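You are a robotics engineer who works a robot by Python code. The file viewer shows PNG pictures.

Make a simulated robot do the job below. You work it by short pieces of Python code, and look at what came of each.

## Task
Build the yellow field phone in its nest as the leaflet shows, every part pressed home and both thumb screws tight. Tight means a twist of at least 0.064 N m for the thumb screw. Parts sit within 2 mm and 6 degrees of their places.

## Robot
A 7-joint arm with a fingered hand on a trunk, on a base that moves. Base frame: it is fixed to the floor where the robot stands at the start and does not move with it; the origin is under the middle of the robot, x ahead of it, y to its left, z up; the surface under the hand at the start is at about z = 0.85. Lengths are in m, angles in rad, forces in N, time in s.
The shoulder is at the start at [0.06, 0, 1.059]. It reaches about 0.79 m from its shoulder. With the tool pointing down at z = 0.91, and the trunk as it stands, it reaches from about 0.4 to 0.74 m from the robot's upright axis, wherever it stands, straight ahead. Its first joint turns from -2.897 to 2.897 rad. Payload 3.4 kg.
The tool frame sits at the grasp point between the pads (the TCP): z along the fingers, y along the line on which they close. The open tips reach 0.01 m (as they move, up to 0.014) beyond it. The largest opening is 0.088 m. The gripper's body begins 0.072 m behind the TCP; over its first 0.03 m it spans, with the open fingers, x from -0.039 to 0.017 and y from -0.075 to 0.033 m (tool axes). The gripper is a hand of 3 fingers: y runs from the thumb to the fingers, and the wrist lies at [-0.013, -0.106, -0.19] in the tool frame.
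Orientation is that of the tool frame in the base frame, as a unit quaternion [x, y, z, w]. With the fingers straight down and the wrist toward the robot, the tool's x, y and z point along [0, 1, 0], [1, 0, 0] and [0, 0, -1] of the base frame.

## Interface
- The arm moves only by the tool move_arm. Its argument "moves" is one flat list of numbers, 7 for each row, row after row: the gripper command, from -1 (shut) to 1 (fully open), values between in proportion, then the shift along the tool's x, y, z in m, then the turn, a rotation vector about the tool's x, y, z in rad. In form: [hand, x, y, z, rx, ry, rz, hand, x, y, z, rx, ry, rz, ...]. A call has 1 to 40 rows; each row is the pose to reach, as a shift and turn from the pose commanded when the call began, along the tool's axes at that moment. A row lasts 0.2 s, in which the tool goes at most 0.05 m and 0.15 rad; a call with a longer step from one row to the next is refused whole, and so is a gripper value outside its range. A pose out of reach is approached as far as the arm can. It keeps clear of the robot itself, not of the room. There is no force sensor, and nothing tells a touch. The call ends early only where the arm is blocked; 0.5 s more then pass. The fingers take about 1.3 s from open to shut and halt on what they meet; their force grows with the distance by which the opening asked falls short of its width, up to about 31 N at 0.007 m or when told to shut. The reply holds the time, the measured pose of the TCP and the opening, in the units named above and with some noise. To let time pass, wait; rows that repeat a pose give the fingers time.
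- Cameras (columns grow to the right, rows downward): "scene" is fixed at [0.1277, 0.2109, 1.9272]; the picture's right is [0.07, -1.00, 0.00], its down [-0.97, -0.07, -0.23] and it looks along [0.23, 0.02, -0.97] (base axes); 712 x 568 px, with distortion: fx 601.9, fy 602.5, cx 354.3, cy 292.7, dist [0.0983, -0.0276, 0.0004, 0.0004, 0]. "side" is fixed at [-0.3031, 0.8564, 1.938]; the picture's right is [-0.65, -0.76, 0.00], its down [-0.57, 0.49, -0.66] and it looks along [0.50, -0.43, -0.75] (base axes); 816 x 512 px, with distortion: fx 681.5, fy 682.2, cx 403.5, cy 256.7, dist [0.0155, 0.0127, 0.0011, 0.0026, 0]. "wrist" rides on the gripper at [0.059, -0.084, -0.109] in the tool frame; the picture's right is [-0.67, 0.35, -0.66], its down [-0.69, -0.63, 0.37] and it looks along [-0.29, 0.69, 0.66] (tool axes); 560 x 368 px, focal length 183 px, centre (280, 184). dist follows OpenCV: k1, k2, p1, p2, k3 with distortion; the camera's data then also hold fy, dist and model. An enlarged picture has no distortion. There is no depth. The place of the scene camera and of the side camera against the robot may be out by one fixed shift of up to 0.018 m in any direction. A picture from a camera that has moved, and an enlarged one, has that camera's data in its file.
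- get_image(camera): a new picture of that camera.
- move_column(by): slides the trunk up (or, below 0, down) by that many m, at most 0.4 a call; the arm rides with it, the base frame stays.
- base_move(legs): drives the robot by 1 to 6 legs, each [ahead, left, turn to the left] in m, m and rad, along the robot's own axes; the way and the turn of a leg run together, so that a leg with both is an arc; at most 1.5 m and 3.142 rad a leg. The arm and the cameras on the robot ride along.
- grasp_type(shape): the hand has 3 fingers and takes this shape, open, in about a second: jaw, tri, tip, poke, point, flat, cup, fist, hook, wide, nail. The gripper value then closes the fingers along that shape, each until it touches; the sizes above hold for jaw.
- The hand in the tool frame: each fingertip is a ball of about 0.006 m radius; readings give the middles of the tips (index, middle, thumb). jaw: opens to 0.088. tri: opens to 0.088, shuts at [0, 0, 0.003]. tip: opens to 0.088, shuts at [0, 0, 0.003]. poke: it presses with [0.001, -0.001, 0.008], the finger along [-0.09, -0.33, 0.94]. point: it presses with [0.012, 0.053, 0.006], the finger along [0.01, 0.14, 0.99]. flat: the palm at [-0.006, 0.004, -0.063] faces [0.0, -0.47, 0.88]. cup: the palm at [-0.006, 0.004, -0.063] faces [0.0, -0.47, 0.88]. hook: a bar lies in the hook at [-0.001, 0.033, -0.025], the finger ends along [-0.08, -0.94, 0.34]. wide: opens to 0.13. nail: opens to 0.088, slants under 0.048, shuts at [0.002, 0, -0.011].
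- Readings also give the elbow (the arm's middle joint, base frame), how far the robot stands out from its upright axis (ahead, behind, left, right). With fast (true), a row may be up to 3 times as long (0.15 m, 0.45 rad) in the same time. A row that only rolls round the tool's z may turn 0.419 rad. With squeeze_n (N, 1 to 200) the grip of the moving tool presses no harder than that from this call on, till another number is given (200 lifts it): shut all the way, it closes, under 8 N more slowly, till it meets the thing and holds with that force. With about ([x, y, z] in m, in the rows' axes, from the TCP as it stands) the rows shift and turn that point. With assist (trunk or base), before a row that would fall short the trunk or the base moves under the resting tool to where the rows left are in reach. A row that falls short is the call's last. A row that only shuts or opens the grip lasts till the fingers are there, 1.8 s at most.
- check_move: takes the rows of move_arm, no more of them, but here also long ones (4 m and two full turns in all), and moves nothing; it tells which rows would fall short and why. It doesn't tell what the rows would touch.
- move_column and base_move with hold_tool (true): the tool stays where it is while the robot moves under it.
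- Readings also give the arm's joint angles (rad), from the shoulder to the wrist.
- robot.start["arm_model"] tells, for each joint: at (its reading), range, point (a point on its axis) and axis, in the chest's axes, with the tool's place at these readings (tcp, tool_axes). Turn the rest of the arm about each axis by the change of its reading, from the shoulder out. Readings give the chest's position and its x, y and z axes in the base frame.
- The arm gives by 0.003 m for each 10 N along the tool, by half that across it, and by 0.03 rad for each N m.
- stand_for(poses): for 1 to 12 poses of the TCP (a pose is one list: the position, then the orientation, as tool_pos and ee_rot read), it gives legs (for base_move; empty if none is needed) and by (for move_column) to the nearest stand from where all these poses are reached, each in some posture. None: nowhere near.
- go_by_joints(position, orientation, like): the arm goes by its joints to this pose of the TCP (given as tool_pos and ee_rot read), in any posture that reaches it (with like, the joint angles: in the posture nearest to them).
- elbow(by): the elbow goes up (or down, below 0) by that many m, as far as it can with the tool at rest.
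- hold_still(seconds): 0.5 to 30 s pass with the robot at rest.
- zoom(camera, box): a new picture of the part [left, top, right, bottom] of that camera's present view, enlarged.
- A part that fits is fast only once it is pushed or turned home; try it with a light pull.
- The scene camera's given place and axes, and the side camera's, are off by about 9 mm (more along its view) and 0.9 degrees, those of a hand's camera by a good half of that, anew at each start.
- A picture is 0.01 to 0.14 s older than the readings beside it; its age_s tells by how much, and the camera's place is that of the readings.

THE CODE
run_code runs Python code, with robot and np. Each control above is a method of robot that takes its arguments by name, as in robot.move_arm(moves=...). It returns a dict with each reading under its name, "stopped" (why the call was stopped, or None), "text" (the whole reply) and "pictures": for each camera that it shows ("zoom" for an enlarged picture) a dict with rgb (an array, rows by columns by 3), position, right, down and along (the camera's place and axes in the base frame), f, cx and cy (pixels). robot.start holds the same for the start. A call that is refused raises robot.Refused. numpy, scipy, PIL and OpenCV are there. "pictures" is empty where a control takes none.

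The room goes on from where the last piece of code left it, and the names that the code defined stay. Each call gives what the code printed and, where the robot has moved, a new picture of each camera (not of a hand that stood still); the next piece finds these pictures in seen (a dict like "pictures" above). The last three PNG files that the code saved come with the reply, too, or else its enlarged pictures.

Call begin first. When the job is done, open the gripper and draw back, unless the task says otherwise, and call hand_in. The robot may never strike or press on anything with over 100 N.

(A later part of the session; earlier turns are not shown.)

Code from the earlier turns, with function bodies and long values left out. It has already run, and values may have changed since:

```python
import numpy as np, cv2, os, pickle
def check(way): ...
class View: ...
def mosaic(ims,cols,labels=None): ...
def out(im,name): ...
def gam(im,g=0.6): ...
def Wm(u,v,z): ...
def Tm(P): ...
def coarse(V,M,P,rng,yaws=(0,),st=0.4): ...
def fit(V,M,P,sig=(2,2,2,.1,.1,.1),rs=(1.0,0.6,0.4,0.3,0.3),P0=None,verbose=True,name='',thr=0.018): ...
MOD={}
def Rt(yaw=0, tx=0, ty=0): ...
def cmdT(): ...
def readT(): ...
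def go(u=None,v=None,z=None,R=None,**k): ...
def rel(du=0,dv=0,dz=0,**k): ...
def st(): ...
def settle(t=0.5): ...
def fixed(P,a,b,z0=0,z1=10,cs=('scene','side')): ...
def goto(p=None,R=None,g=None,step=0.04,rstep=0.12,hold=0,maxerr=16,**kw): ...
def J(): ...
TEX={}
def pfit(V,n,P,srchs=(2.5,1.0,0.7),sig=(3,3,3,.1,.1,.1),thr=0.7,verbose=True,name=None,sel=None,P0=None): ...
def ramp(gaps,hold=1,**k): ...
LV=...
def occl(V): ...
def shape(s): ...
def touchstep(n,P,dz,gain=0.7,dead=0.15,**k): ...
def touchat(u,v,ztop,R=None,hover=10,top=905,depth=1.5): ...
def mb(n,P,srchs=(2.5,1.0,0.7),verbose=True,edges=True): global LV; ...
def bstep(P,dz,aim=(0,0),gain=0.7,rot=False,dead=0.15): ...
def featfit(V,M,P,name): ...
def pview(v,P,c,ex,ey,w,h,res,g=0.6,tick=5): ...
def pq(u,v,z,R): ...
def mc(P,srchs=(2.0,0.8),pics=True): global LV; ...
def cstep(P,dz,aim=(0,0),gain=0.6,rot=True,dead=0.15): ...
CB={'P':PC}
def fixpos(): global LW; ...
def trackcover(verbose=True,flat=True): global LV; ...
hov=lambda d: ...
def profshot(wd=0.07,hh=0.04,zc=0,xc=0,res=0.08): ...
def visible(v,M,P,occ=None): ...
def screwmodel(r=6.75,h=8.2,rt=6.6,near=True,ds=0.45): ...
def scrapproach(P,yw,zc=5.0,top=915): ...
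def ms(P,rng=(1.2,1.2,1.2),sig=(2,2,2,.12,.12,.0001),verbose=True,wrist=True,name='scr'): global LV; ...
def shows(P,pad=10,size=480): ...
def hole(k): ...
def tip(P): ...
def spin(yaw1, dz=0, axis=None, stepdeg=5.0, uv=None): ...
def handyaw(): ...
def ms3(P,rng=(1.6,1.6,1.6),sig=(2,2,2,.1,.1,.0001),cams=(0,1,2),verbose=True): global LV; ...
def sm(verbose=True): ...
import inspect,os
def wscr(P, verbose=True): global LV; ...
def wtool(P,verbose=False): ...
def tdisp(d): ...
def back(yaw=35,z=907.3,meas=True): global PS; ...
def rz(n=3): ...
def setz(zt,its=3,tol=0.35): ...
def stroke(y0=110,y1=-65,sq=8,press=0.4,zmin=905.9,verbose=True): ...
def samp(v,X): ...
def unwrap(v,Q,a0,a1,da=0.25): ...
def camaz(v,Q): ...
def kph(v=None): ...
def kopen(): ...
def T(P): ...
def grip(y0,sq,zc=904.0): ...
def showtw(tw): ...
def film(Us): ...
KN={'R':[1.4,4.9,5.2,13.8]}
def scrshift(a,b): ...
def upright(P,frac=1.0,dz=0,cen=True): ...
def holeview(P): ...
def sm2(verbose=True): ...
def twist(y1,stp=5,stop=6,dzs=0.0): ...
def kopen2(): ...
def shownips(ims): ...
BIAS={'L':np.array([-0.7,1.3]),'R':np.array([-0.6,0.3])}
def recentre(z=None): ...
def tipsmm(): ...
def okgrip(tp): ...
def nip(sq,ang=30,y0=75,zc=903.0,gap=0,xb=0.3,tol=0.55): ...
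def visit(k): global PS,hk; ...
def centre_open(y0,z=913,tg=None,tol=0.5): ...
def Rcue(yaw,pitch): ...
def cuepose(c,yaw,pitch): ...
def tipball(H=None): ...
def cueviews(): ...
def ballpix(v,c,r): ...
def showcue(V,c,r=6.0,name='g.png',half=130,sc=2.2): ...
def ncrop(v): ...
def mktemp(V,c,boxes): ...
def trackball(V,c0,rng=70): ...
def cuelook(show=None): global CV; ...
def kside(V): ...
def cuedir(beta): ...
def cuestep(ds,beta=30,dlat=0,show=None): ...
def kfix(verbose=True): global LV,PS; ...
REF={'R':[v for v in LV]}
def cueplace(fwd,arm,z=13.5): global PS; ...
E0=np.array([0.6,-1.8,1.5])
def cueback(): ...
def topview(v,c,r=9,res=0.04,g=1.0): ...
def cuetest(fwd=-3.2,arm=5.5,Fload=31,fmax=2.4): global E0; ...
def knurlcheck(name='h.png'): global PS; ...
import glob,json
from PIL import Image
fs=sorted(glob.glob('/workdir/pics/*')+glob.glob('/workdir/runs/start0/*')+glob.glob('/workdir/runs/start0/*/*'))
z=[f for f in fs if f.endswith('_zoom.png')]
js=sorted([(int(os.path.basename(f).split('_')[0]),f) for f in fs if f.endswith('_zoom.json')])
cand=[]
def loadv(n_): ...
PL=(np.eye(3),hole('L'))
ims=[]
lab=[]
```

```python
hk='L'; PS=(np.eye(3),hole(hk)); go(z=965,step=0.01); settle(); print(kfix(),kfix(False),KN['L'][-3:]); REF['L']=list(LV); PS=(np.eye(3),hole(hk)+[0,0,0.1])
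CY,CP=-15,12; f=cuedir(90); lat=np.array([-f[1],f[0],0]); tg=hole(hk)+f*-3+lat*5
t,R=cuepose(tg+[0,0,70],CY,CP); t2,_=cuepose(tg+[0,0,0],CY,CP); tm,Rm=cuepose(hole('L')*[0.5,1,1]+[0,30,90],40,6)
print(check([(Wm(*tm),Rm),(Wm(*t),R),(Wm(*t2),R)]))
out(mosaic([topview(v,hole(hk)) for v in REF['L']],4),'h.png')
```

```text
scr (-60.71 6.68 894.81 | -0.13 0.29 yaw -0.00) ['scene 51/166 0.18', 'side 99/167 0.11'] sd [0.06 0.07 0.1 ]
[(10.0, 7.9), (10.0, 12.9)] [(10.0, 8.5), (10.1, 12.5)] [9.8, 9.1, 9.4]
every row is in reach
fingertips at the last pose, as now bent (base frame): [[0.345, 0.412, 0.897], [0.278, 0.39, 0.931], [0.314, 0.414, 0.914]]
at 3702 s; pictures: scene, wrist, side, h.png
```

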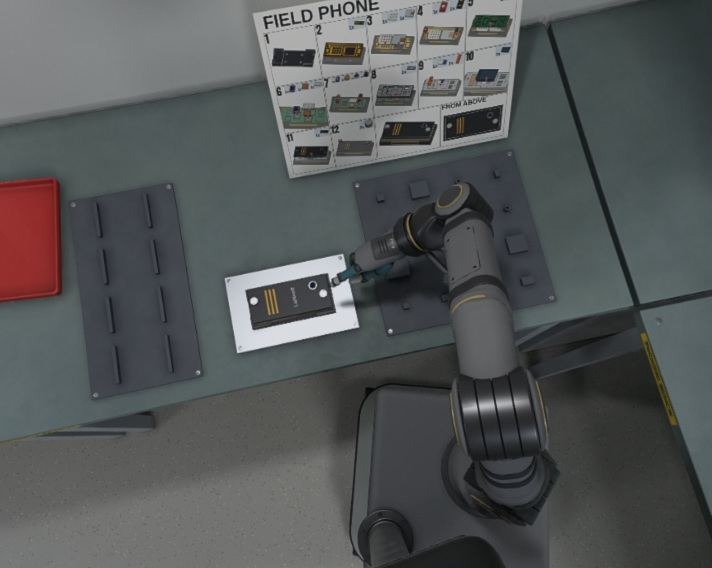

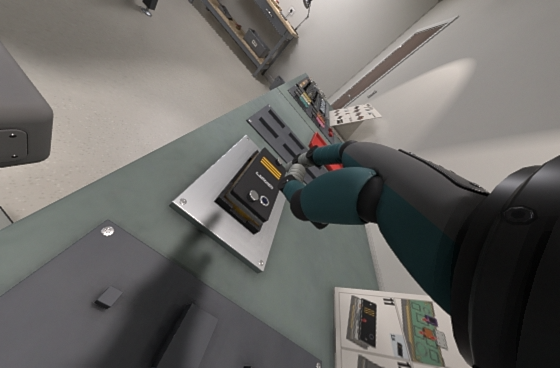

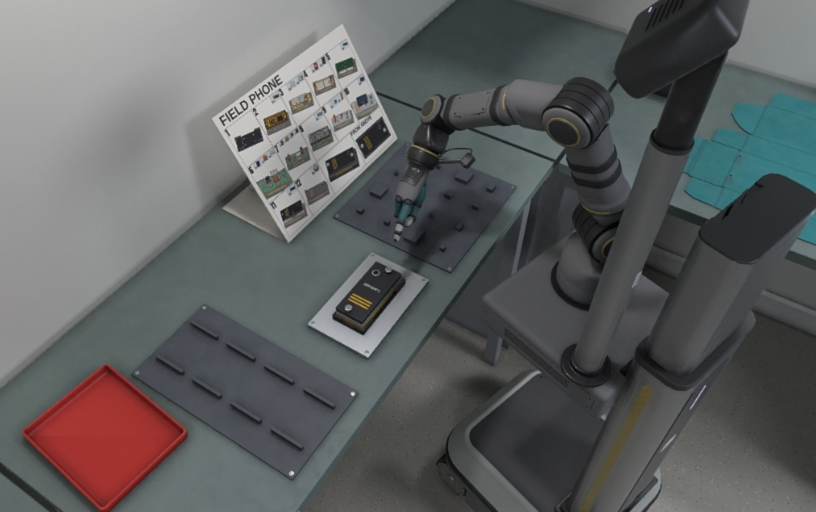

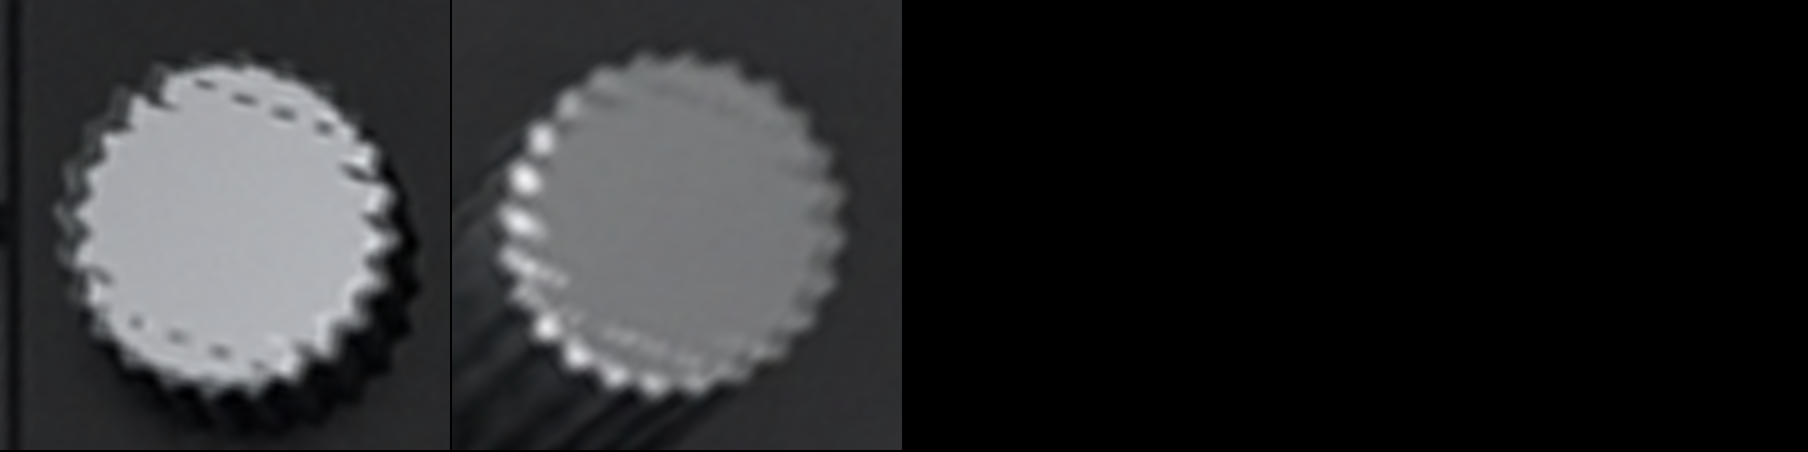

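```python
def loadf(n_,cam):
    j=json.load(open('/workdir/runs/start0/pics/%d_zoom.json'%n_)); j['rgb']=np.array(Image.open('/workdir/runs/start0/pics/%d_zoom.png'%n_).convert('RGB')); return View(cam,j)
def sidez(lo,hi):
    o=[]
    for n_,f_ in js:
        if lo<=n_<=hi:
            j=json.load(open(f_))
            if abs(j['position'][0]+0.3031)<1e-3 and j['f']>3900: o.append(n_)
    return o
def hpview(v,c):
    im=topview(v,c,r=8,res=0.04).astype(np.float32).mean(2); hp=im-cv2.GaussianBlur(im,(0,0),12); hp=cv2.GaussianBlur(hp,(0,0),2.0)
    return np.repeat(np.clip(128+hp*14,0,255).astype(np.uint8)[...,None],3,2)
sL=sidez(5800,5845); sL2=sidez(6240,6262); sR=sidez(4980,5160); print(sL,sL2,sR)
ims=[hpview(loadf(n_,'side'),hole('L')) for n_ in sL[-1:]+sL2[-1:]]+[hpview(REF['L'][1],hole('L'))]; lab=['L pre','L post','L now']
for n_ in sR: ims.append(hpview(loadf(n_,'side'),hole('R'))); lab.append('R %d'%n_)
ims.append(hpview(REF['R'][1],hole('R'))); lab.append('R now')
out(mosaic(ims[:16],4,lab[:16]),'g.png')
```

```text
[5835, 5839] [6242, 6258] [4992, 4996, 5061, 5065, 5110, 5114]
at 3702 s; pictures: g.png
```

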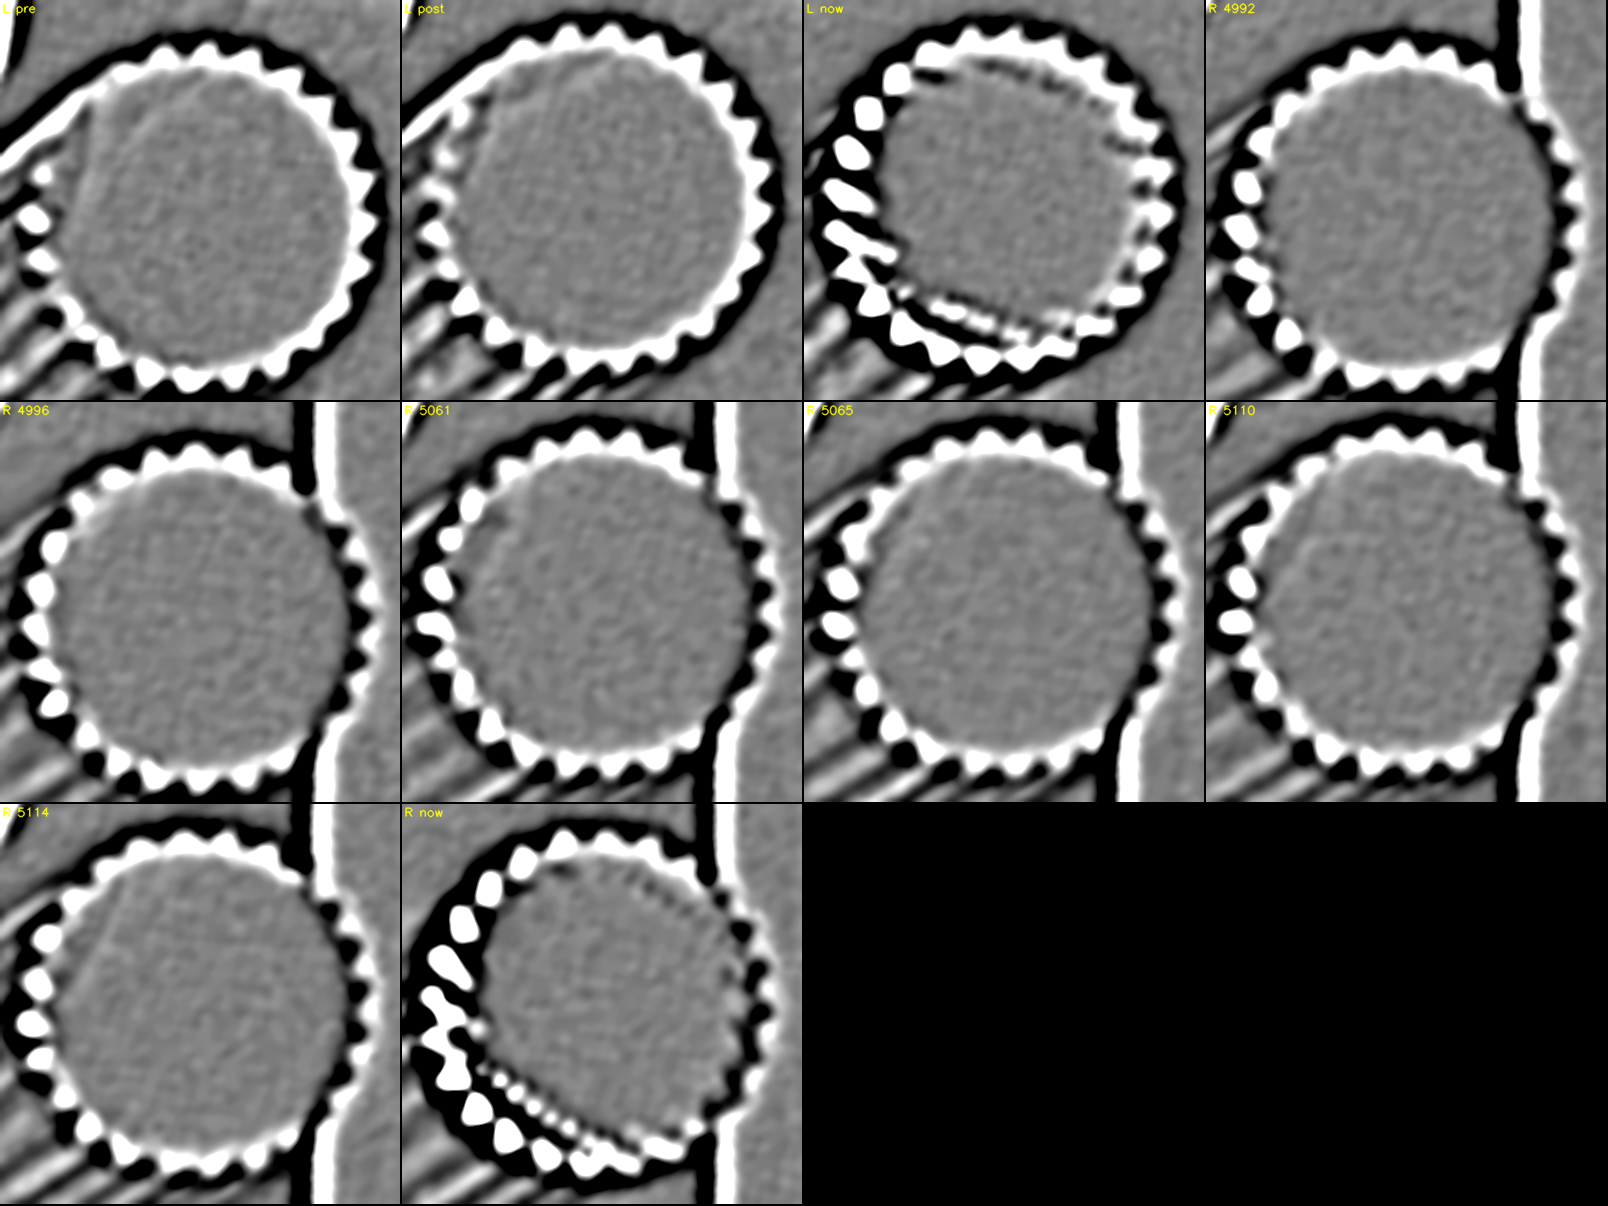

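```python
go(*tm,Rm,step=0.015,rstep=0.06); go(*t,R,step=0.015,rstep=0.06)
t3,_=cuepose(tg+[0,0,21],CY,CP); go(*t3,R,step=0.005); settle(); st(); J()
CV=cueviews(); c=tipball(); print('ball-screw',(c-PS[1]).round(2)); showcue(CV,c,5.3)
```

```text
t 3713.5 cmd [-67.95 -47.75 905.19] read-cmd [ 0.5 -0.9  2.1] gap 80.6 tips [[11.4, 53.5, -0.9], [-7.8, -5.5, -48.6], [15.0, 25.5, -23.4]]
joints [-1.48, 0.422, -0.033, 1.908, -1.07, 0.998, 2.119]
ball-screw [-4.71 -1.93 24.47]
at 3713 s; pictures: scene, wrist, side, g.png
```

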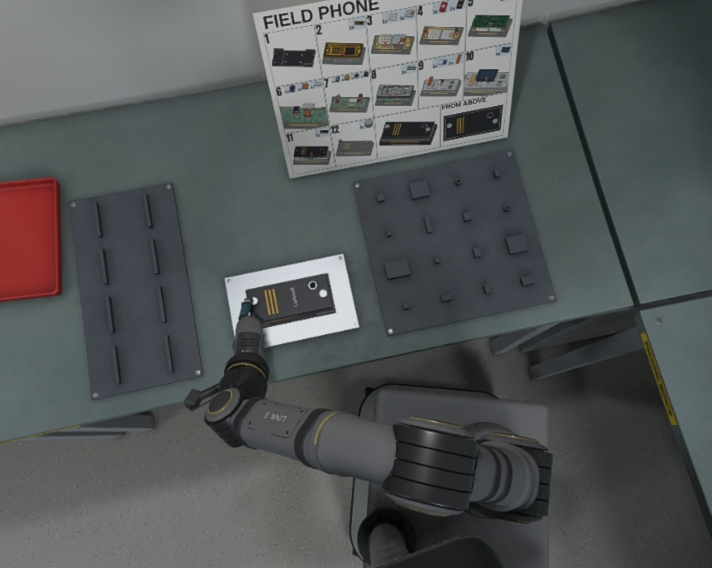

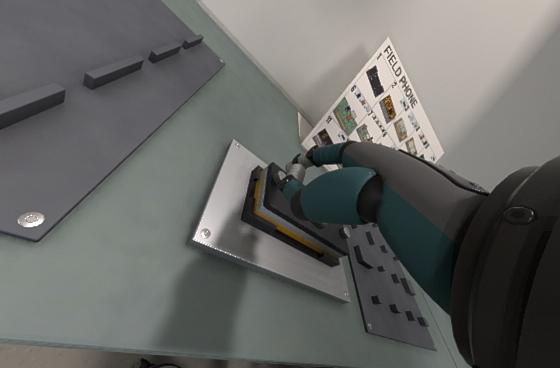

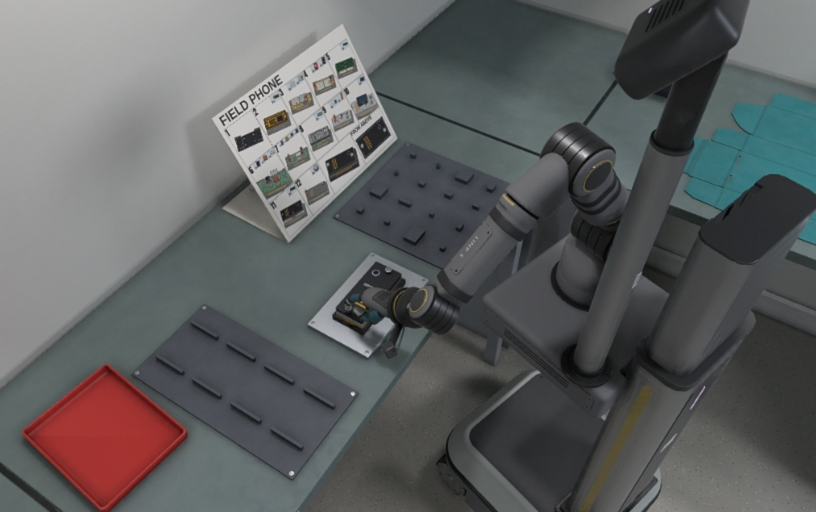

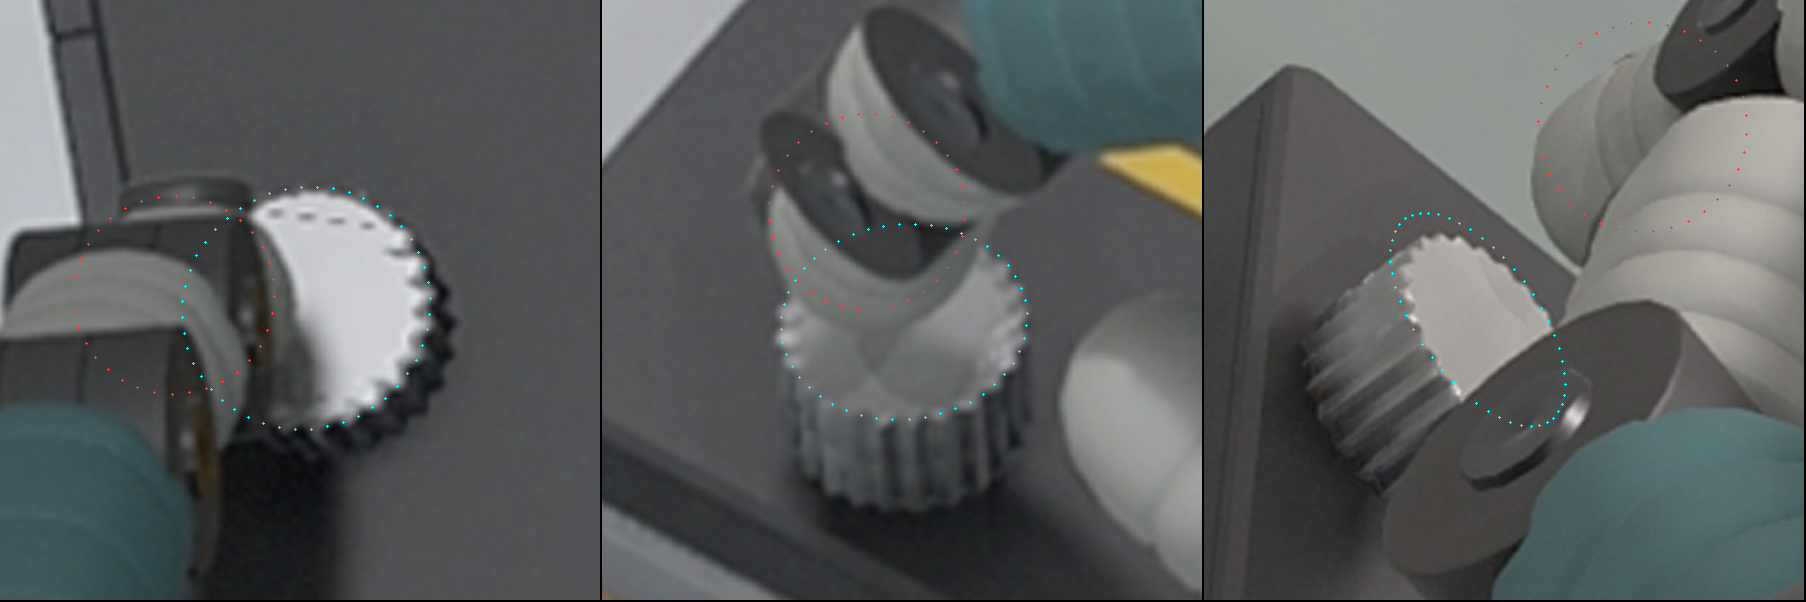

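```python
c=PS[1]+[-3.8,-1.5,21.7]; NT=mktemp(CV,c,[(60,180,255,345),(170,112,350,290)]); BOFF=c-tipball()
b=cueplace(-3.3,4.9); showcue(CV,b+PS[1],5.3,'g.png'); print('arm',b@lat,'fwd',b@f)
```

```text
ball-screw [-5.75 -2.76 18.81] [0.83, 0.99] 0.05 | read-cmd [ 1.1 -1.4  1.8] tip [11.4 53.5 -0.9]
ball-screw [-5.65 -2.48 15.31] [0.87, 1.0] 0.01 | read-cmd [ 0.7 -2.   3.1] tip [11.4 53.5 -0.9]
ball-screw [-5.43 -1.76 13.46] [0.91, 1.0] 0.04 | read-cmd [ 1.6 -1.1  1.7] tip [11.4 53.5 -0.9]
arm 4.789272475599118 fwd -3.109169674024614
at 3718 s; pictures: scene, wrist, side, g.png
```

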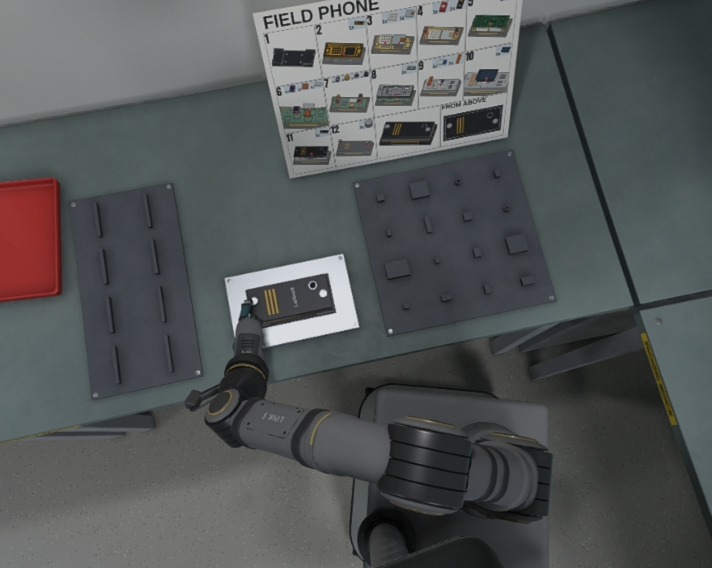

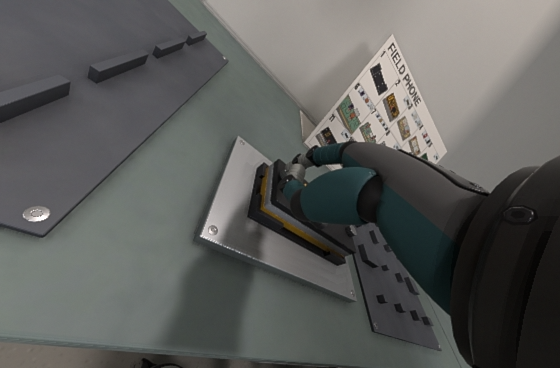

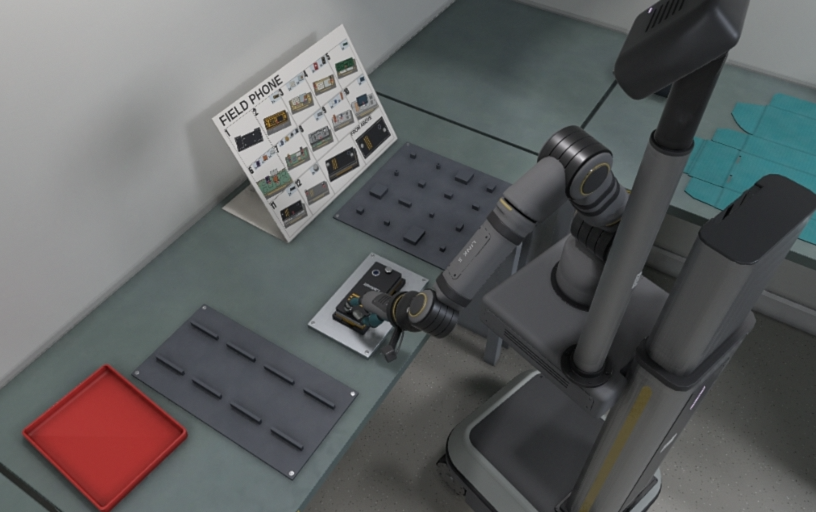

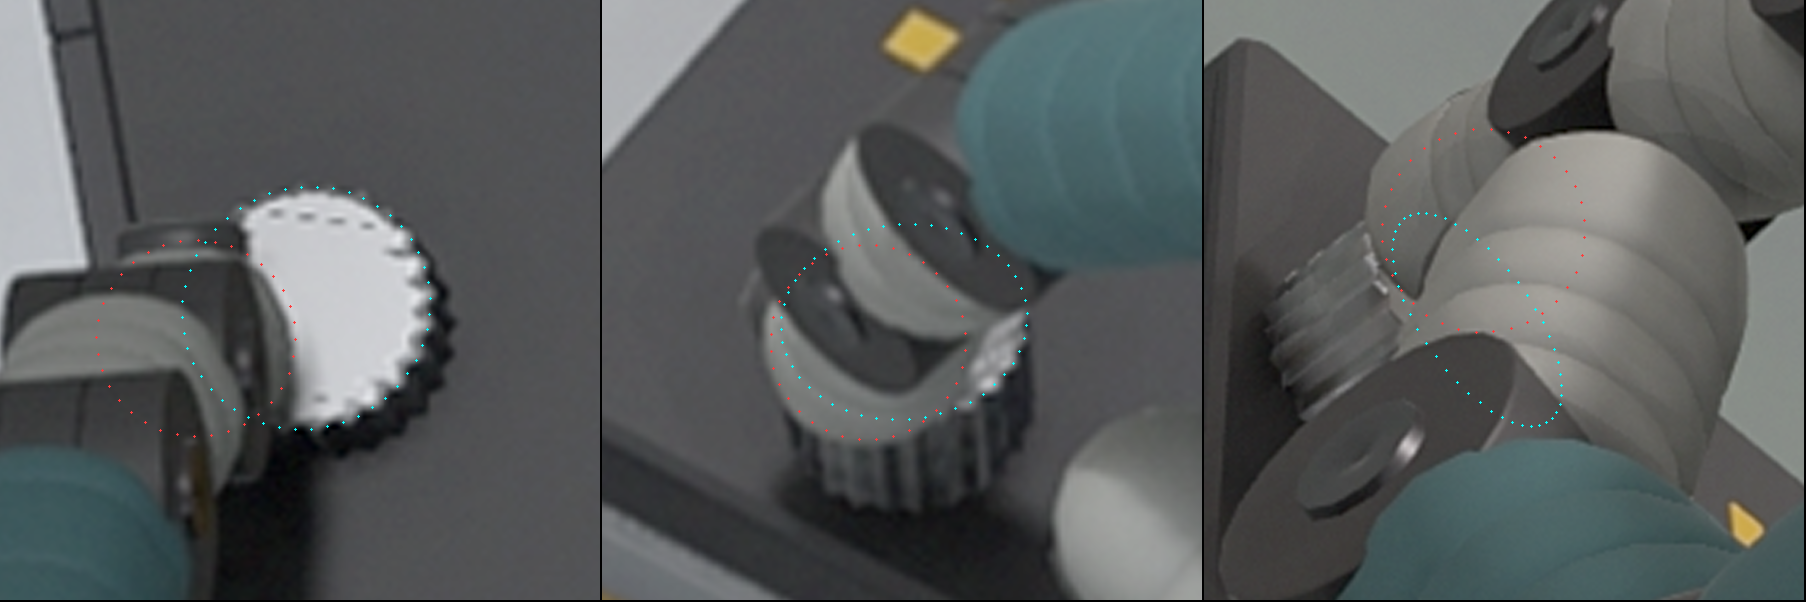

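```python
def tiltnow():
    V=occl(fixed(CB['P'],150,70,0,10)); Pq=pfit(V,'cover',CB['P'],(1.5,0.7),verbose=False); return np.degrees(np.linalg.norm(Pq[0][:2,2])),TEX['cover']['n']
def cueload(b,Fload=30,fmax=1.9):
    global E0
    f=cuedir(90); lat=np.array([-f[1],f[0],0]); es=[readT()[1]-cmdT()[1]]
    for i in range(4):
        if b[2]<12.0: break
        rel(dz=-0.8,step=0.001); settle(); b=cuelook(); es.append(readT()[1]-cmdT()[1])
    E0=np.mean(es[:-1] if len(es)>1 else es,0)+f*0.8; print('E0',E0.round(1)); ok=True
    for i in range(8):
        b,Fz=cuestep(2.0,beta=24); tl=tiltnow(); print('     tilt %.2f n %d'%tl)
        if tl[0]>1.2 and tl[1]>=4: ok=False
        if not ok or Fz>Fload or b@lat>6.2 or b@f>fmax or b[2]<8.3: break
    print('--- forward')
    for i in range(9):
        if not ok or b@lat>6.2 or b@f>fmax or b[2]<8.3 or Fz>46: break
        b,Fz=cuestep(0.9,beta=85); tl=tiltnow(); print('     tilt %.2f n %d'%tl)
        if tl[0]>1.2 and tl[1]>=4: ok=False
    showcue(CV,b+PS[1],5.3,'g.png'); cueback(); rel(dv=-25,dz=15,step=0.005); settle(); trackcover()
cueload(b); knurlcheck()
```

```text
ball-screw [-5.43 -1.76 13.46] [0.91, 0.99] 0.04 | read-cmd [ 1.6 -1.1  2.6] tip [11.4 53.5 -0.9]
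ball-screw [-5.59 -2.41 12.01] [0.91, 0.99] 0.06 | read-cmd [ 1.6 -2.8  1.1] tip [11.4 53.5 -0.9]
ball-screw [-5.5  -2.12 11.62] [0.93, 0.99] 0.05 | read-cmd [ 1.7 -2.6  1.5] tip [11.4 53.5 -0.9]
E0 [ 1.8 -0.9  1.8]
ball-screw [-5.27 -0.26 10.83] [0.94, 0.98] 0.03 | read-cmd [ 1.2 -1.1  1.9] tip [12.3 52.6 -0.5]
     arm 5.0 fwd -1.6 | give along tool 0.2 mm = 1 N, across [ 0.5 -0.3] knurl (6.3, 1.5, -8.4)
     tilt 0.08 n 20
ball-screw [-5.31 -1.6  10.1 ] [0.82, 0.98] 0.01 | read-cmd [ 1.6 -2.   3.7] tip [11.8 53.7 -0.4]
     arm 4.7 fwd -2.9 | give along tool 2.1 mm = 7 N, across [-0.1 -0.8] knurl (6.7, 1.3, -8.25)
     tilt 0.12 n 20
ball-screw [-5.13 -0.25 10.4 ] [0.93, 0.99] 0.04 | read-cmd [ 1.3 -2.5  4.7] tip [12.2 52.9  0.7]
     arm 4.9 fwd -1.6 | give along tool 3.2 mm = 11 N, across [ 0.1 -1. ] knurl (6.1, 1.6, -8.5)
     tilt 0.09 n 20
ball-screw [-5.34 -1.41  9.64] [0.71, 0.95] 0.16 | read-cmd [ 0.8 -3.1  6.7] tip [12.2 52.9  0.7]
     arm 4.8 fwd -2.7 | give along tool 5.3 mm = 18 N, across [ 0.4 -1.3] knurl (7.5, 1.0, -6.95)
     tilt 0.18 n 20
ball-screw [-5.26  0.42 10.02] [0.8, 0.98] 0.1 | read-cmd [-0.4 -4.3  8.1] tip [11.3 53.8 -1.3]
     arm 5.2 fwd -1.0 | give along tool 7.0 mm = 23 N, across [ 1.2 -2.5] knurl (5.0, 1.7, -7.7)
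     tilt 0.22 n 20
ball-screw [-5.34  0.18  9.67] [0.76, 0.97] 0.15 | read-cmd [-0.8 -4.4 10. ] tip [10.9 53.5 -0.1]
     arm 5.2 fwd -1.2 | give along tool 8.8 mm = 29 N, across [ 1.6 -2.3] knurl (5.6, 1.4, -7.75)
     tilt 0.25 n 20
ball-screw [-5.28  1.34  9.87] [0.79, 0.98] 0.14 | read-cmd [-0.5 -2.4 10.1] tip [10.9 53.5 -0.1]
     arm 5.4 fwd -0.1 | give along tool 8.5 mm = 28 N, across [ 1.8 -0.3] knurl (5.6, 1.2, -8.2)
     tilt 0.31 n 20
ball-screw [-5.27  1.28  9.83] [0.77, 0.98] 0.2 | read-cmd [-0.5 -3.2 11.5] tip [11.7 52.6  0.1]
     arm 5.4 fwd -0.1 | give along tool 10.1 mm = 34 N, across [ 1.6 -0.7] knurl (4.9, 1.6, -8.15)
     tilt 0.33 n 20
--- forward
ball-screw [-5.25  2.1   9.78] [0.76, 0.98] 0.19 | read-cmd [ 0.1 -3.1 11.5] tip [11.3 53.2 -0.4]
     arm 5.6 fwd 0.7 | give along tool 10.0 mm = 33 N, across [ 1.1 -0.5] knurl (5.6, 0.8, -8.5)
     tilt 0.32 n 20
ball-screw [-5.24  2.26  9.93] [0.76, 0.98] 0.22 | read-cmd [-0.1 -2.7 12.4] tip [11.  51.7 -0.5]
     arm 5.6 fwd 0.8 | give along tool 10.8 mm = 36 N, across [1.4 0.1] knurl (5.9, 0.5, -8.45)
     tilt 0.31 n 20
ball-screw [-5.27  3.57  9.75] [0.77, 0.98] 0.2 | read-cmd [-0.8 -2.5 13.3] tip [11.  51.7 -0.5]
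     arm 6.0 fwd 2.1 | give along tool 11.7 mm = 39 N, across [2.2 0.2] knurl (10.1, 1.6, -6.55)
     tilt 0.41 n 19
cover (-0.38 0.15 887.91 | -0.07 0.07 yaw 0.38) ['scene 11/11 0.02', 'side 9/9 0.01'] sd [0.03 0.04 0.06] [0.19 0.13 0.05]
scr (-60.72 5.96 894.85 | -0.19 0.27 yaw -0.00) ['scene 58/166 0.17', 'side 92/167 0.12'] sd [0.06 0.07 0.1 ]
[(10.4, 8.5), (10.3, 13.8)] [(10.2, 8.7), (10.4, 13.7)]
at 3744 s; pictures: scene, wrist, side, g.png, h.png
```

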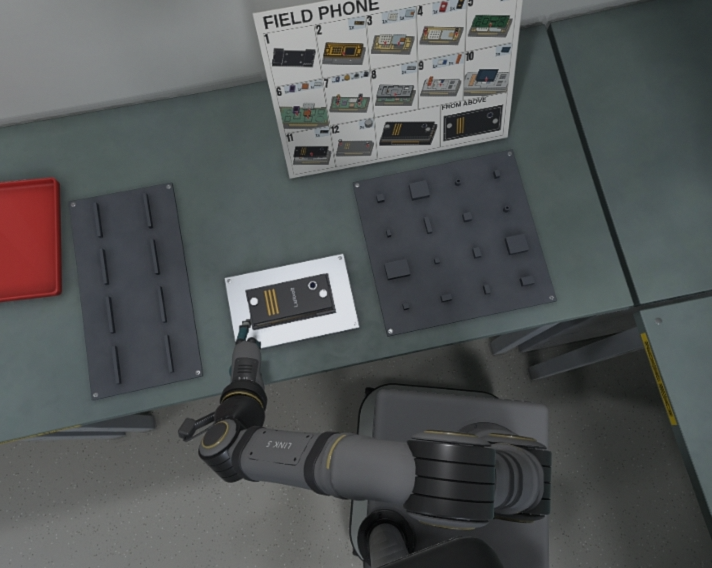

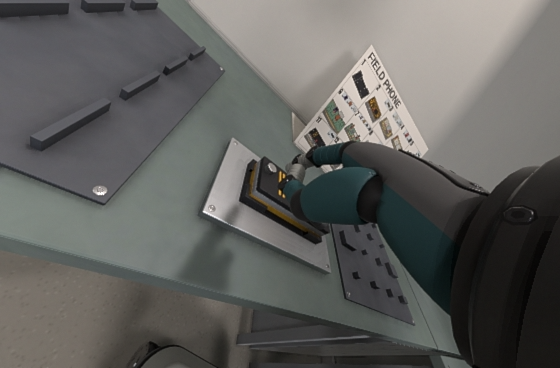

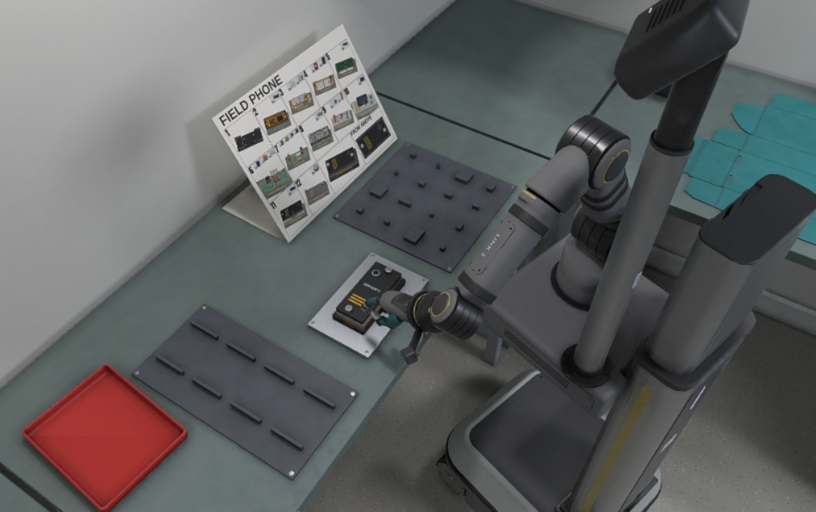

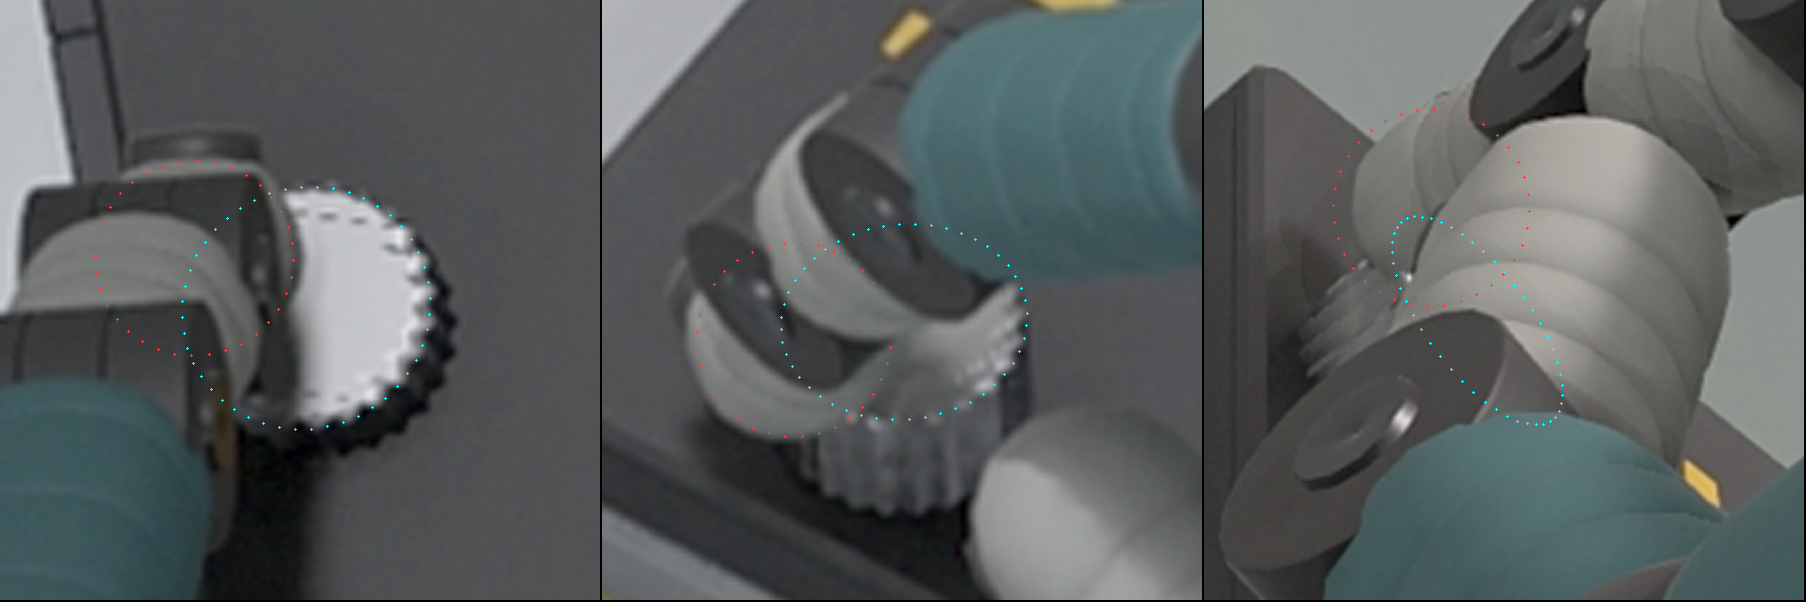

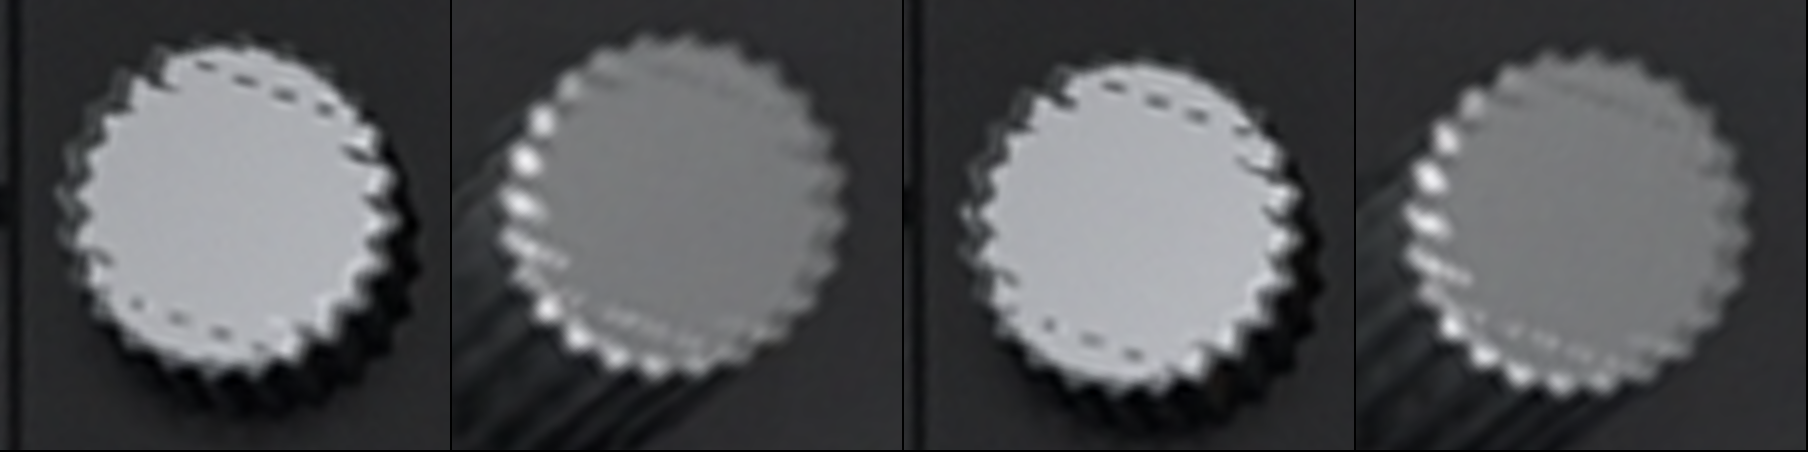

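```python
go(z=975,step=0.01); go(-40,-30,985,Rt(35),step=0.015,rstep=0.06); settle(); goto(g=1,hold=1,squeeze_n=30)
shape('tri'); settle(); ramp([60,40,24],hold=3); st(); J()
BIAS['L']=np.array([-1.0,2.0]); visit('L')
NI=nip(16,ang=40,y0=85,zc=902.0,gap=4,xb=0.6)+nip(16,ang=40,y0=110,zc=902.0,gap=3.5,xb=0.6)
out(mosaic([cv2.resize(gam(v.rgb[110:368,50:290],0.6),None,fx=1.7,fy=1.7,interpolation=cv2.INTER_CUBIC) for v in NI],4),'f.png'); st(); trackcover()
```

```text
t 3756.3 cmd [-40. -30. 985.] read-cmd [ 2.4 -1.2  1.6] gap 25.5 tips [[7.3, 17.2, 2.9], [-6.3, 18.2, 2.8], [0.0, -18.6, 1.7]]
joints [-1.178, 0.021, -0.108, 2.051, -0.237, 0.442, 0.354]
read-cmd [ 1.  -2.8  0.9]
in tool [ 0.4  0.6 18.8]
scr (-60.41 5.92 895.00 | -0.43 -1.74 yaw 0.01) ['side 117/164 0.10', 'wrist 90/154 0.11'] sd [0.06 0.09 0.09]
  in tool [-0.33  1.31 13.92] axis [1.2 1.3] tip-hole [ 0.24  0.07 -5.71] hand-cmd [ 1.3 -1.9  0.9] n 9
  head above cover 0.09
knurl 10.3 earlier [12.6, 8.0, 6.4, 4.9, 4.4, 1.4, 14.2, 5.3, 5.5, 4.6, 4.6, 4.2, 4.5, 4.5, 14.4, 9.8, 9.1, 9.4]
  finger past the head: easing and lifting first
sq 16 turned 40 in tool [-0.   1.5 10.1] z 904.1->904.6 tips [[8.0, 8.1, 2.1], [-8.4, 8.9, 2.6], [0.0, -9.1, 1.7]] -> [[6.8, 6.7, 2.9], [-7.9, 7.5, 3.3], [7.4, -0.2, 0.0]] knurl 9.5 adv(mod 15) 0.8
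sq 16 turned 40 in tool [-0.   0.6  9.8] z 903.6->904.4 tips [[7.0, 8.5, 3.3], [-8.3, 8.6, 2.7], [0.3, -8.5, 2.0]] -> [[8.6, 9.2, 3.1], [-8.5, 6.6, 3.4], [-0.7, -9.1, 1.9]] knurl 9.6 adv(mod 15) -0.1
t 3825.0 cmd [-59.86   6.75 908.  ] read-cmd [ 1.9 -0.9  1.3] gap 24.6 tips [[7.0, 18.2, 3.2], [-6.1, 18.4, 2.8], [0.6, -18.2, 1.9]]
cover (-0.92 -0.21 887.90 | 0.01 0.07 yaw 0.06) ['scene 1/1 0.02', 'side 8/8 0.02'] sd [0.08 0.07 0.13] [0.18 0.15 0.07]
at 3825 s; pictures: scene, wrist, side, f.png
```

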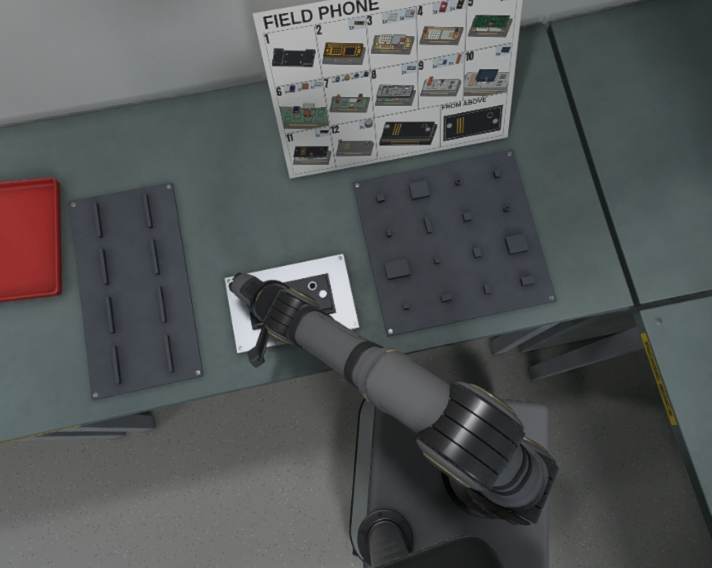

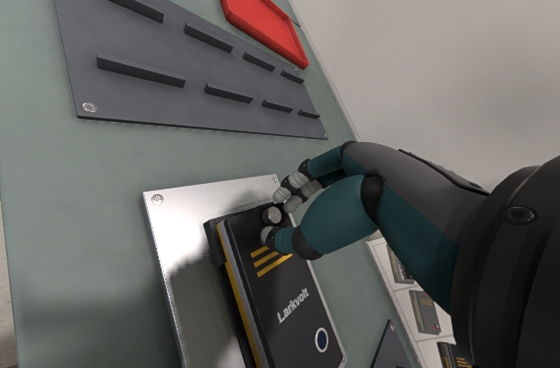

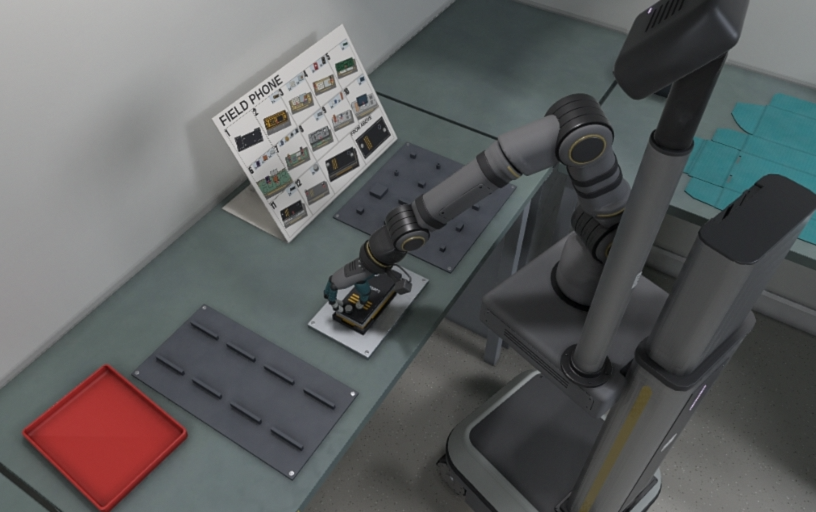

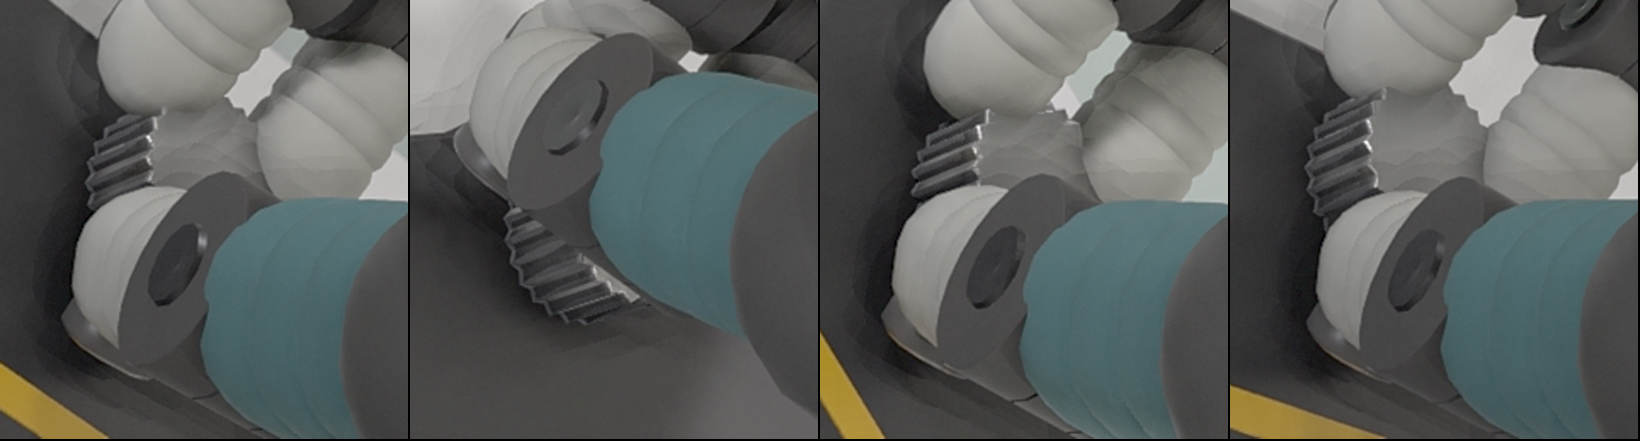

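```python
go(z=950,step=0.01); BIAS['R']=np.array([-1.0,1.8]); visit('R')
NI=nip(16,ang=40,y0=110,zc=902.0,gap=3.5,xb=0.6)+nip(16,ang=40,y0=110,zc=902.0,gap=3.5,xb=0.9)
out(mosaic([cv2.resize(gam(v.rgb[110:368,50:290],0.6),None,fx=1.7,fy=1.7,interpolation=cv2.INTER_CUBIC) for v in NI],4),'f.png'); st(); trackcover()
```

```text
read-cmd [ 0.4 -1.3  1.9]
in tool [-0.5  2.9 20.8]
scr (57.88 -6.04 895.09 | -0.48 -0.38 yaw 0.00) ['side 107/166 0.09', 'wrist 89/163 0.12'] sd [0.06 0.08 0.08]
  in tool [ 0.29  2.23 13.98] axis [0.1 0.6] tip-hole [-0.11  0.01 -5.61] hand-cmd [ 2.1 -2.1  1.1] n 10
  head above cover 0.19
knurl 11.9 earlier [1.4, 4.9, 5.2, 13.8, 13.3, 12.0]
  finger past the head: easing and lifting first
sq 16 turned 40 in tool [0.3 1.3 9.3] z 904.1->905.2 tips [[6.1, 9.1, 3.1], [-7.2, 10.2, 2.8], [0.1, -9.3, 2.1]] -> [[6.3, 8.0, 3.2], [-7.7, 8.0, 3.3], [8.6, 3.1, -2.7]] knurl 11.9 adv(mod 15) 0.0
sq 16 turned 40 in tool [0.3 1.1 9.9] z 904.1->904.8 tips [[7.2, 10.8, 2.5], [-7.6, 9.1, 2.6], [-0.3, -8.4, 1.9]] -> [[8.4, 11.0, 3.1], [-8.7, 6.9, 2.7], [-0.7, -6.9, 2.4]] knurl 11.3 adv(mod 15) 0.6
t 3892.0 cmd [ 58.53  -5.32 908.  ] read-cmd [ 0.7 -2.   2.7] gap 25.1 tips [[7.2, 18.0, 2.4], [-7.6, 18.8, 3.3], [0.0, -17.4, 2.4]]
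cover (-0.85 0.19 887.87 | -0.11 0.11 yaw -0.23) ['scene 10/10 0.01', 'side 11/11 0.01'] sd [0.03 0.03 0.05] [0.15 0.11 0.05]
at 3892 s; pictures: scene, wrist, side, f.png
```

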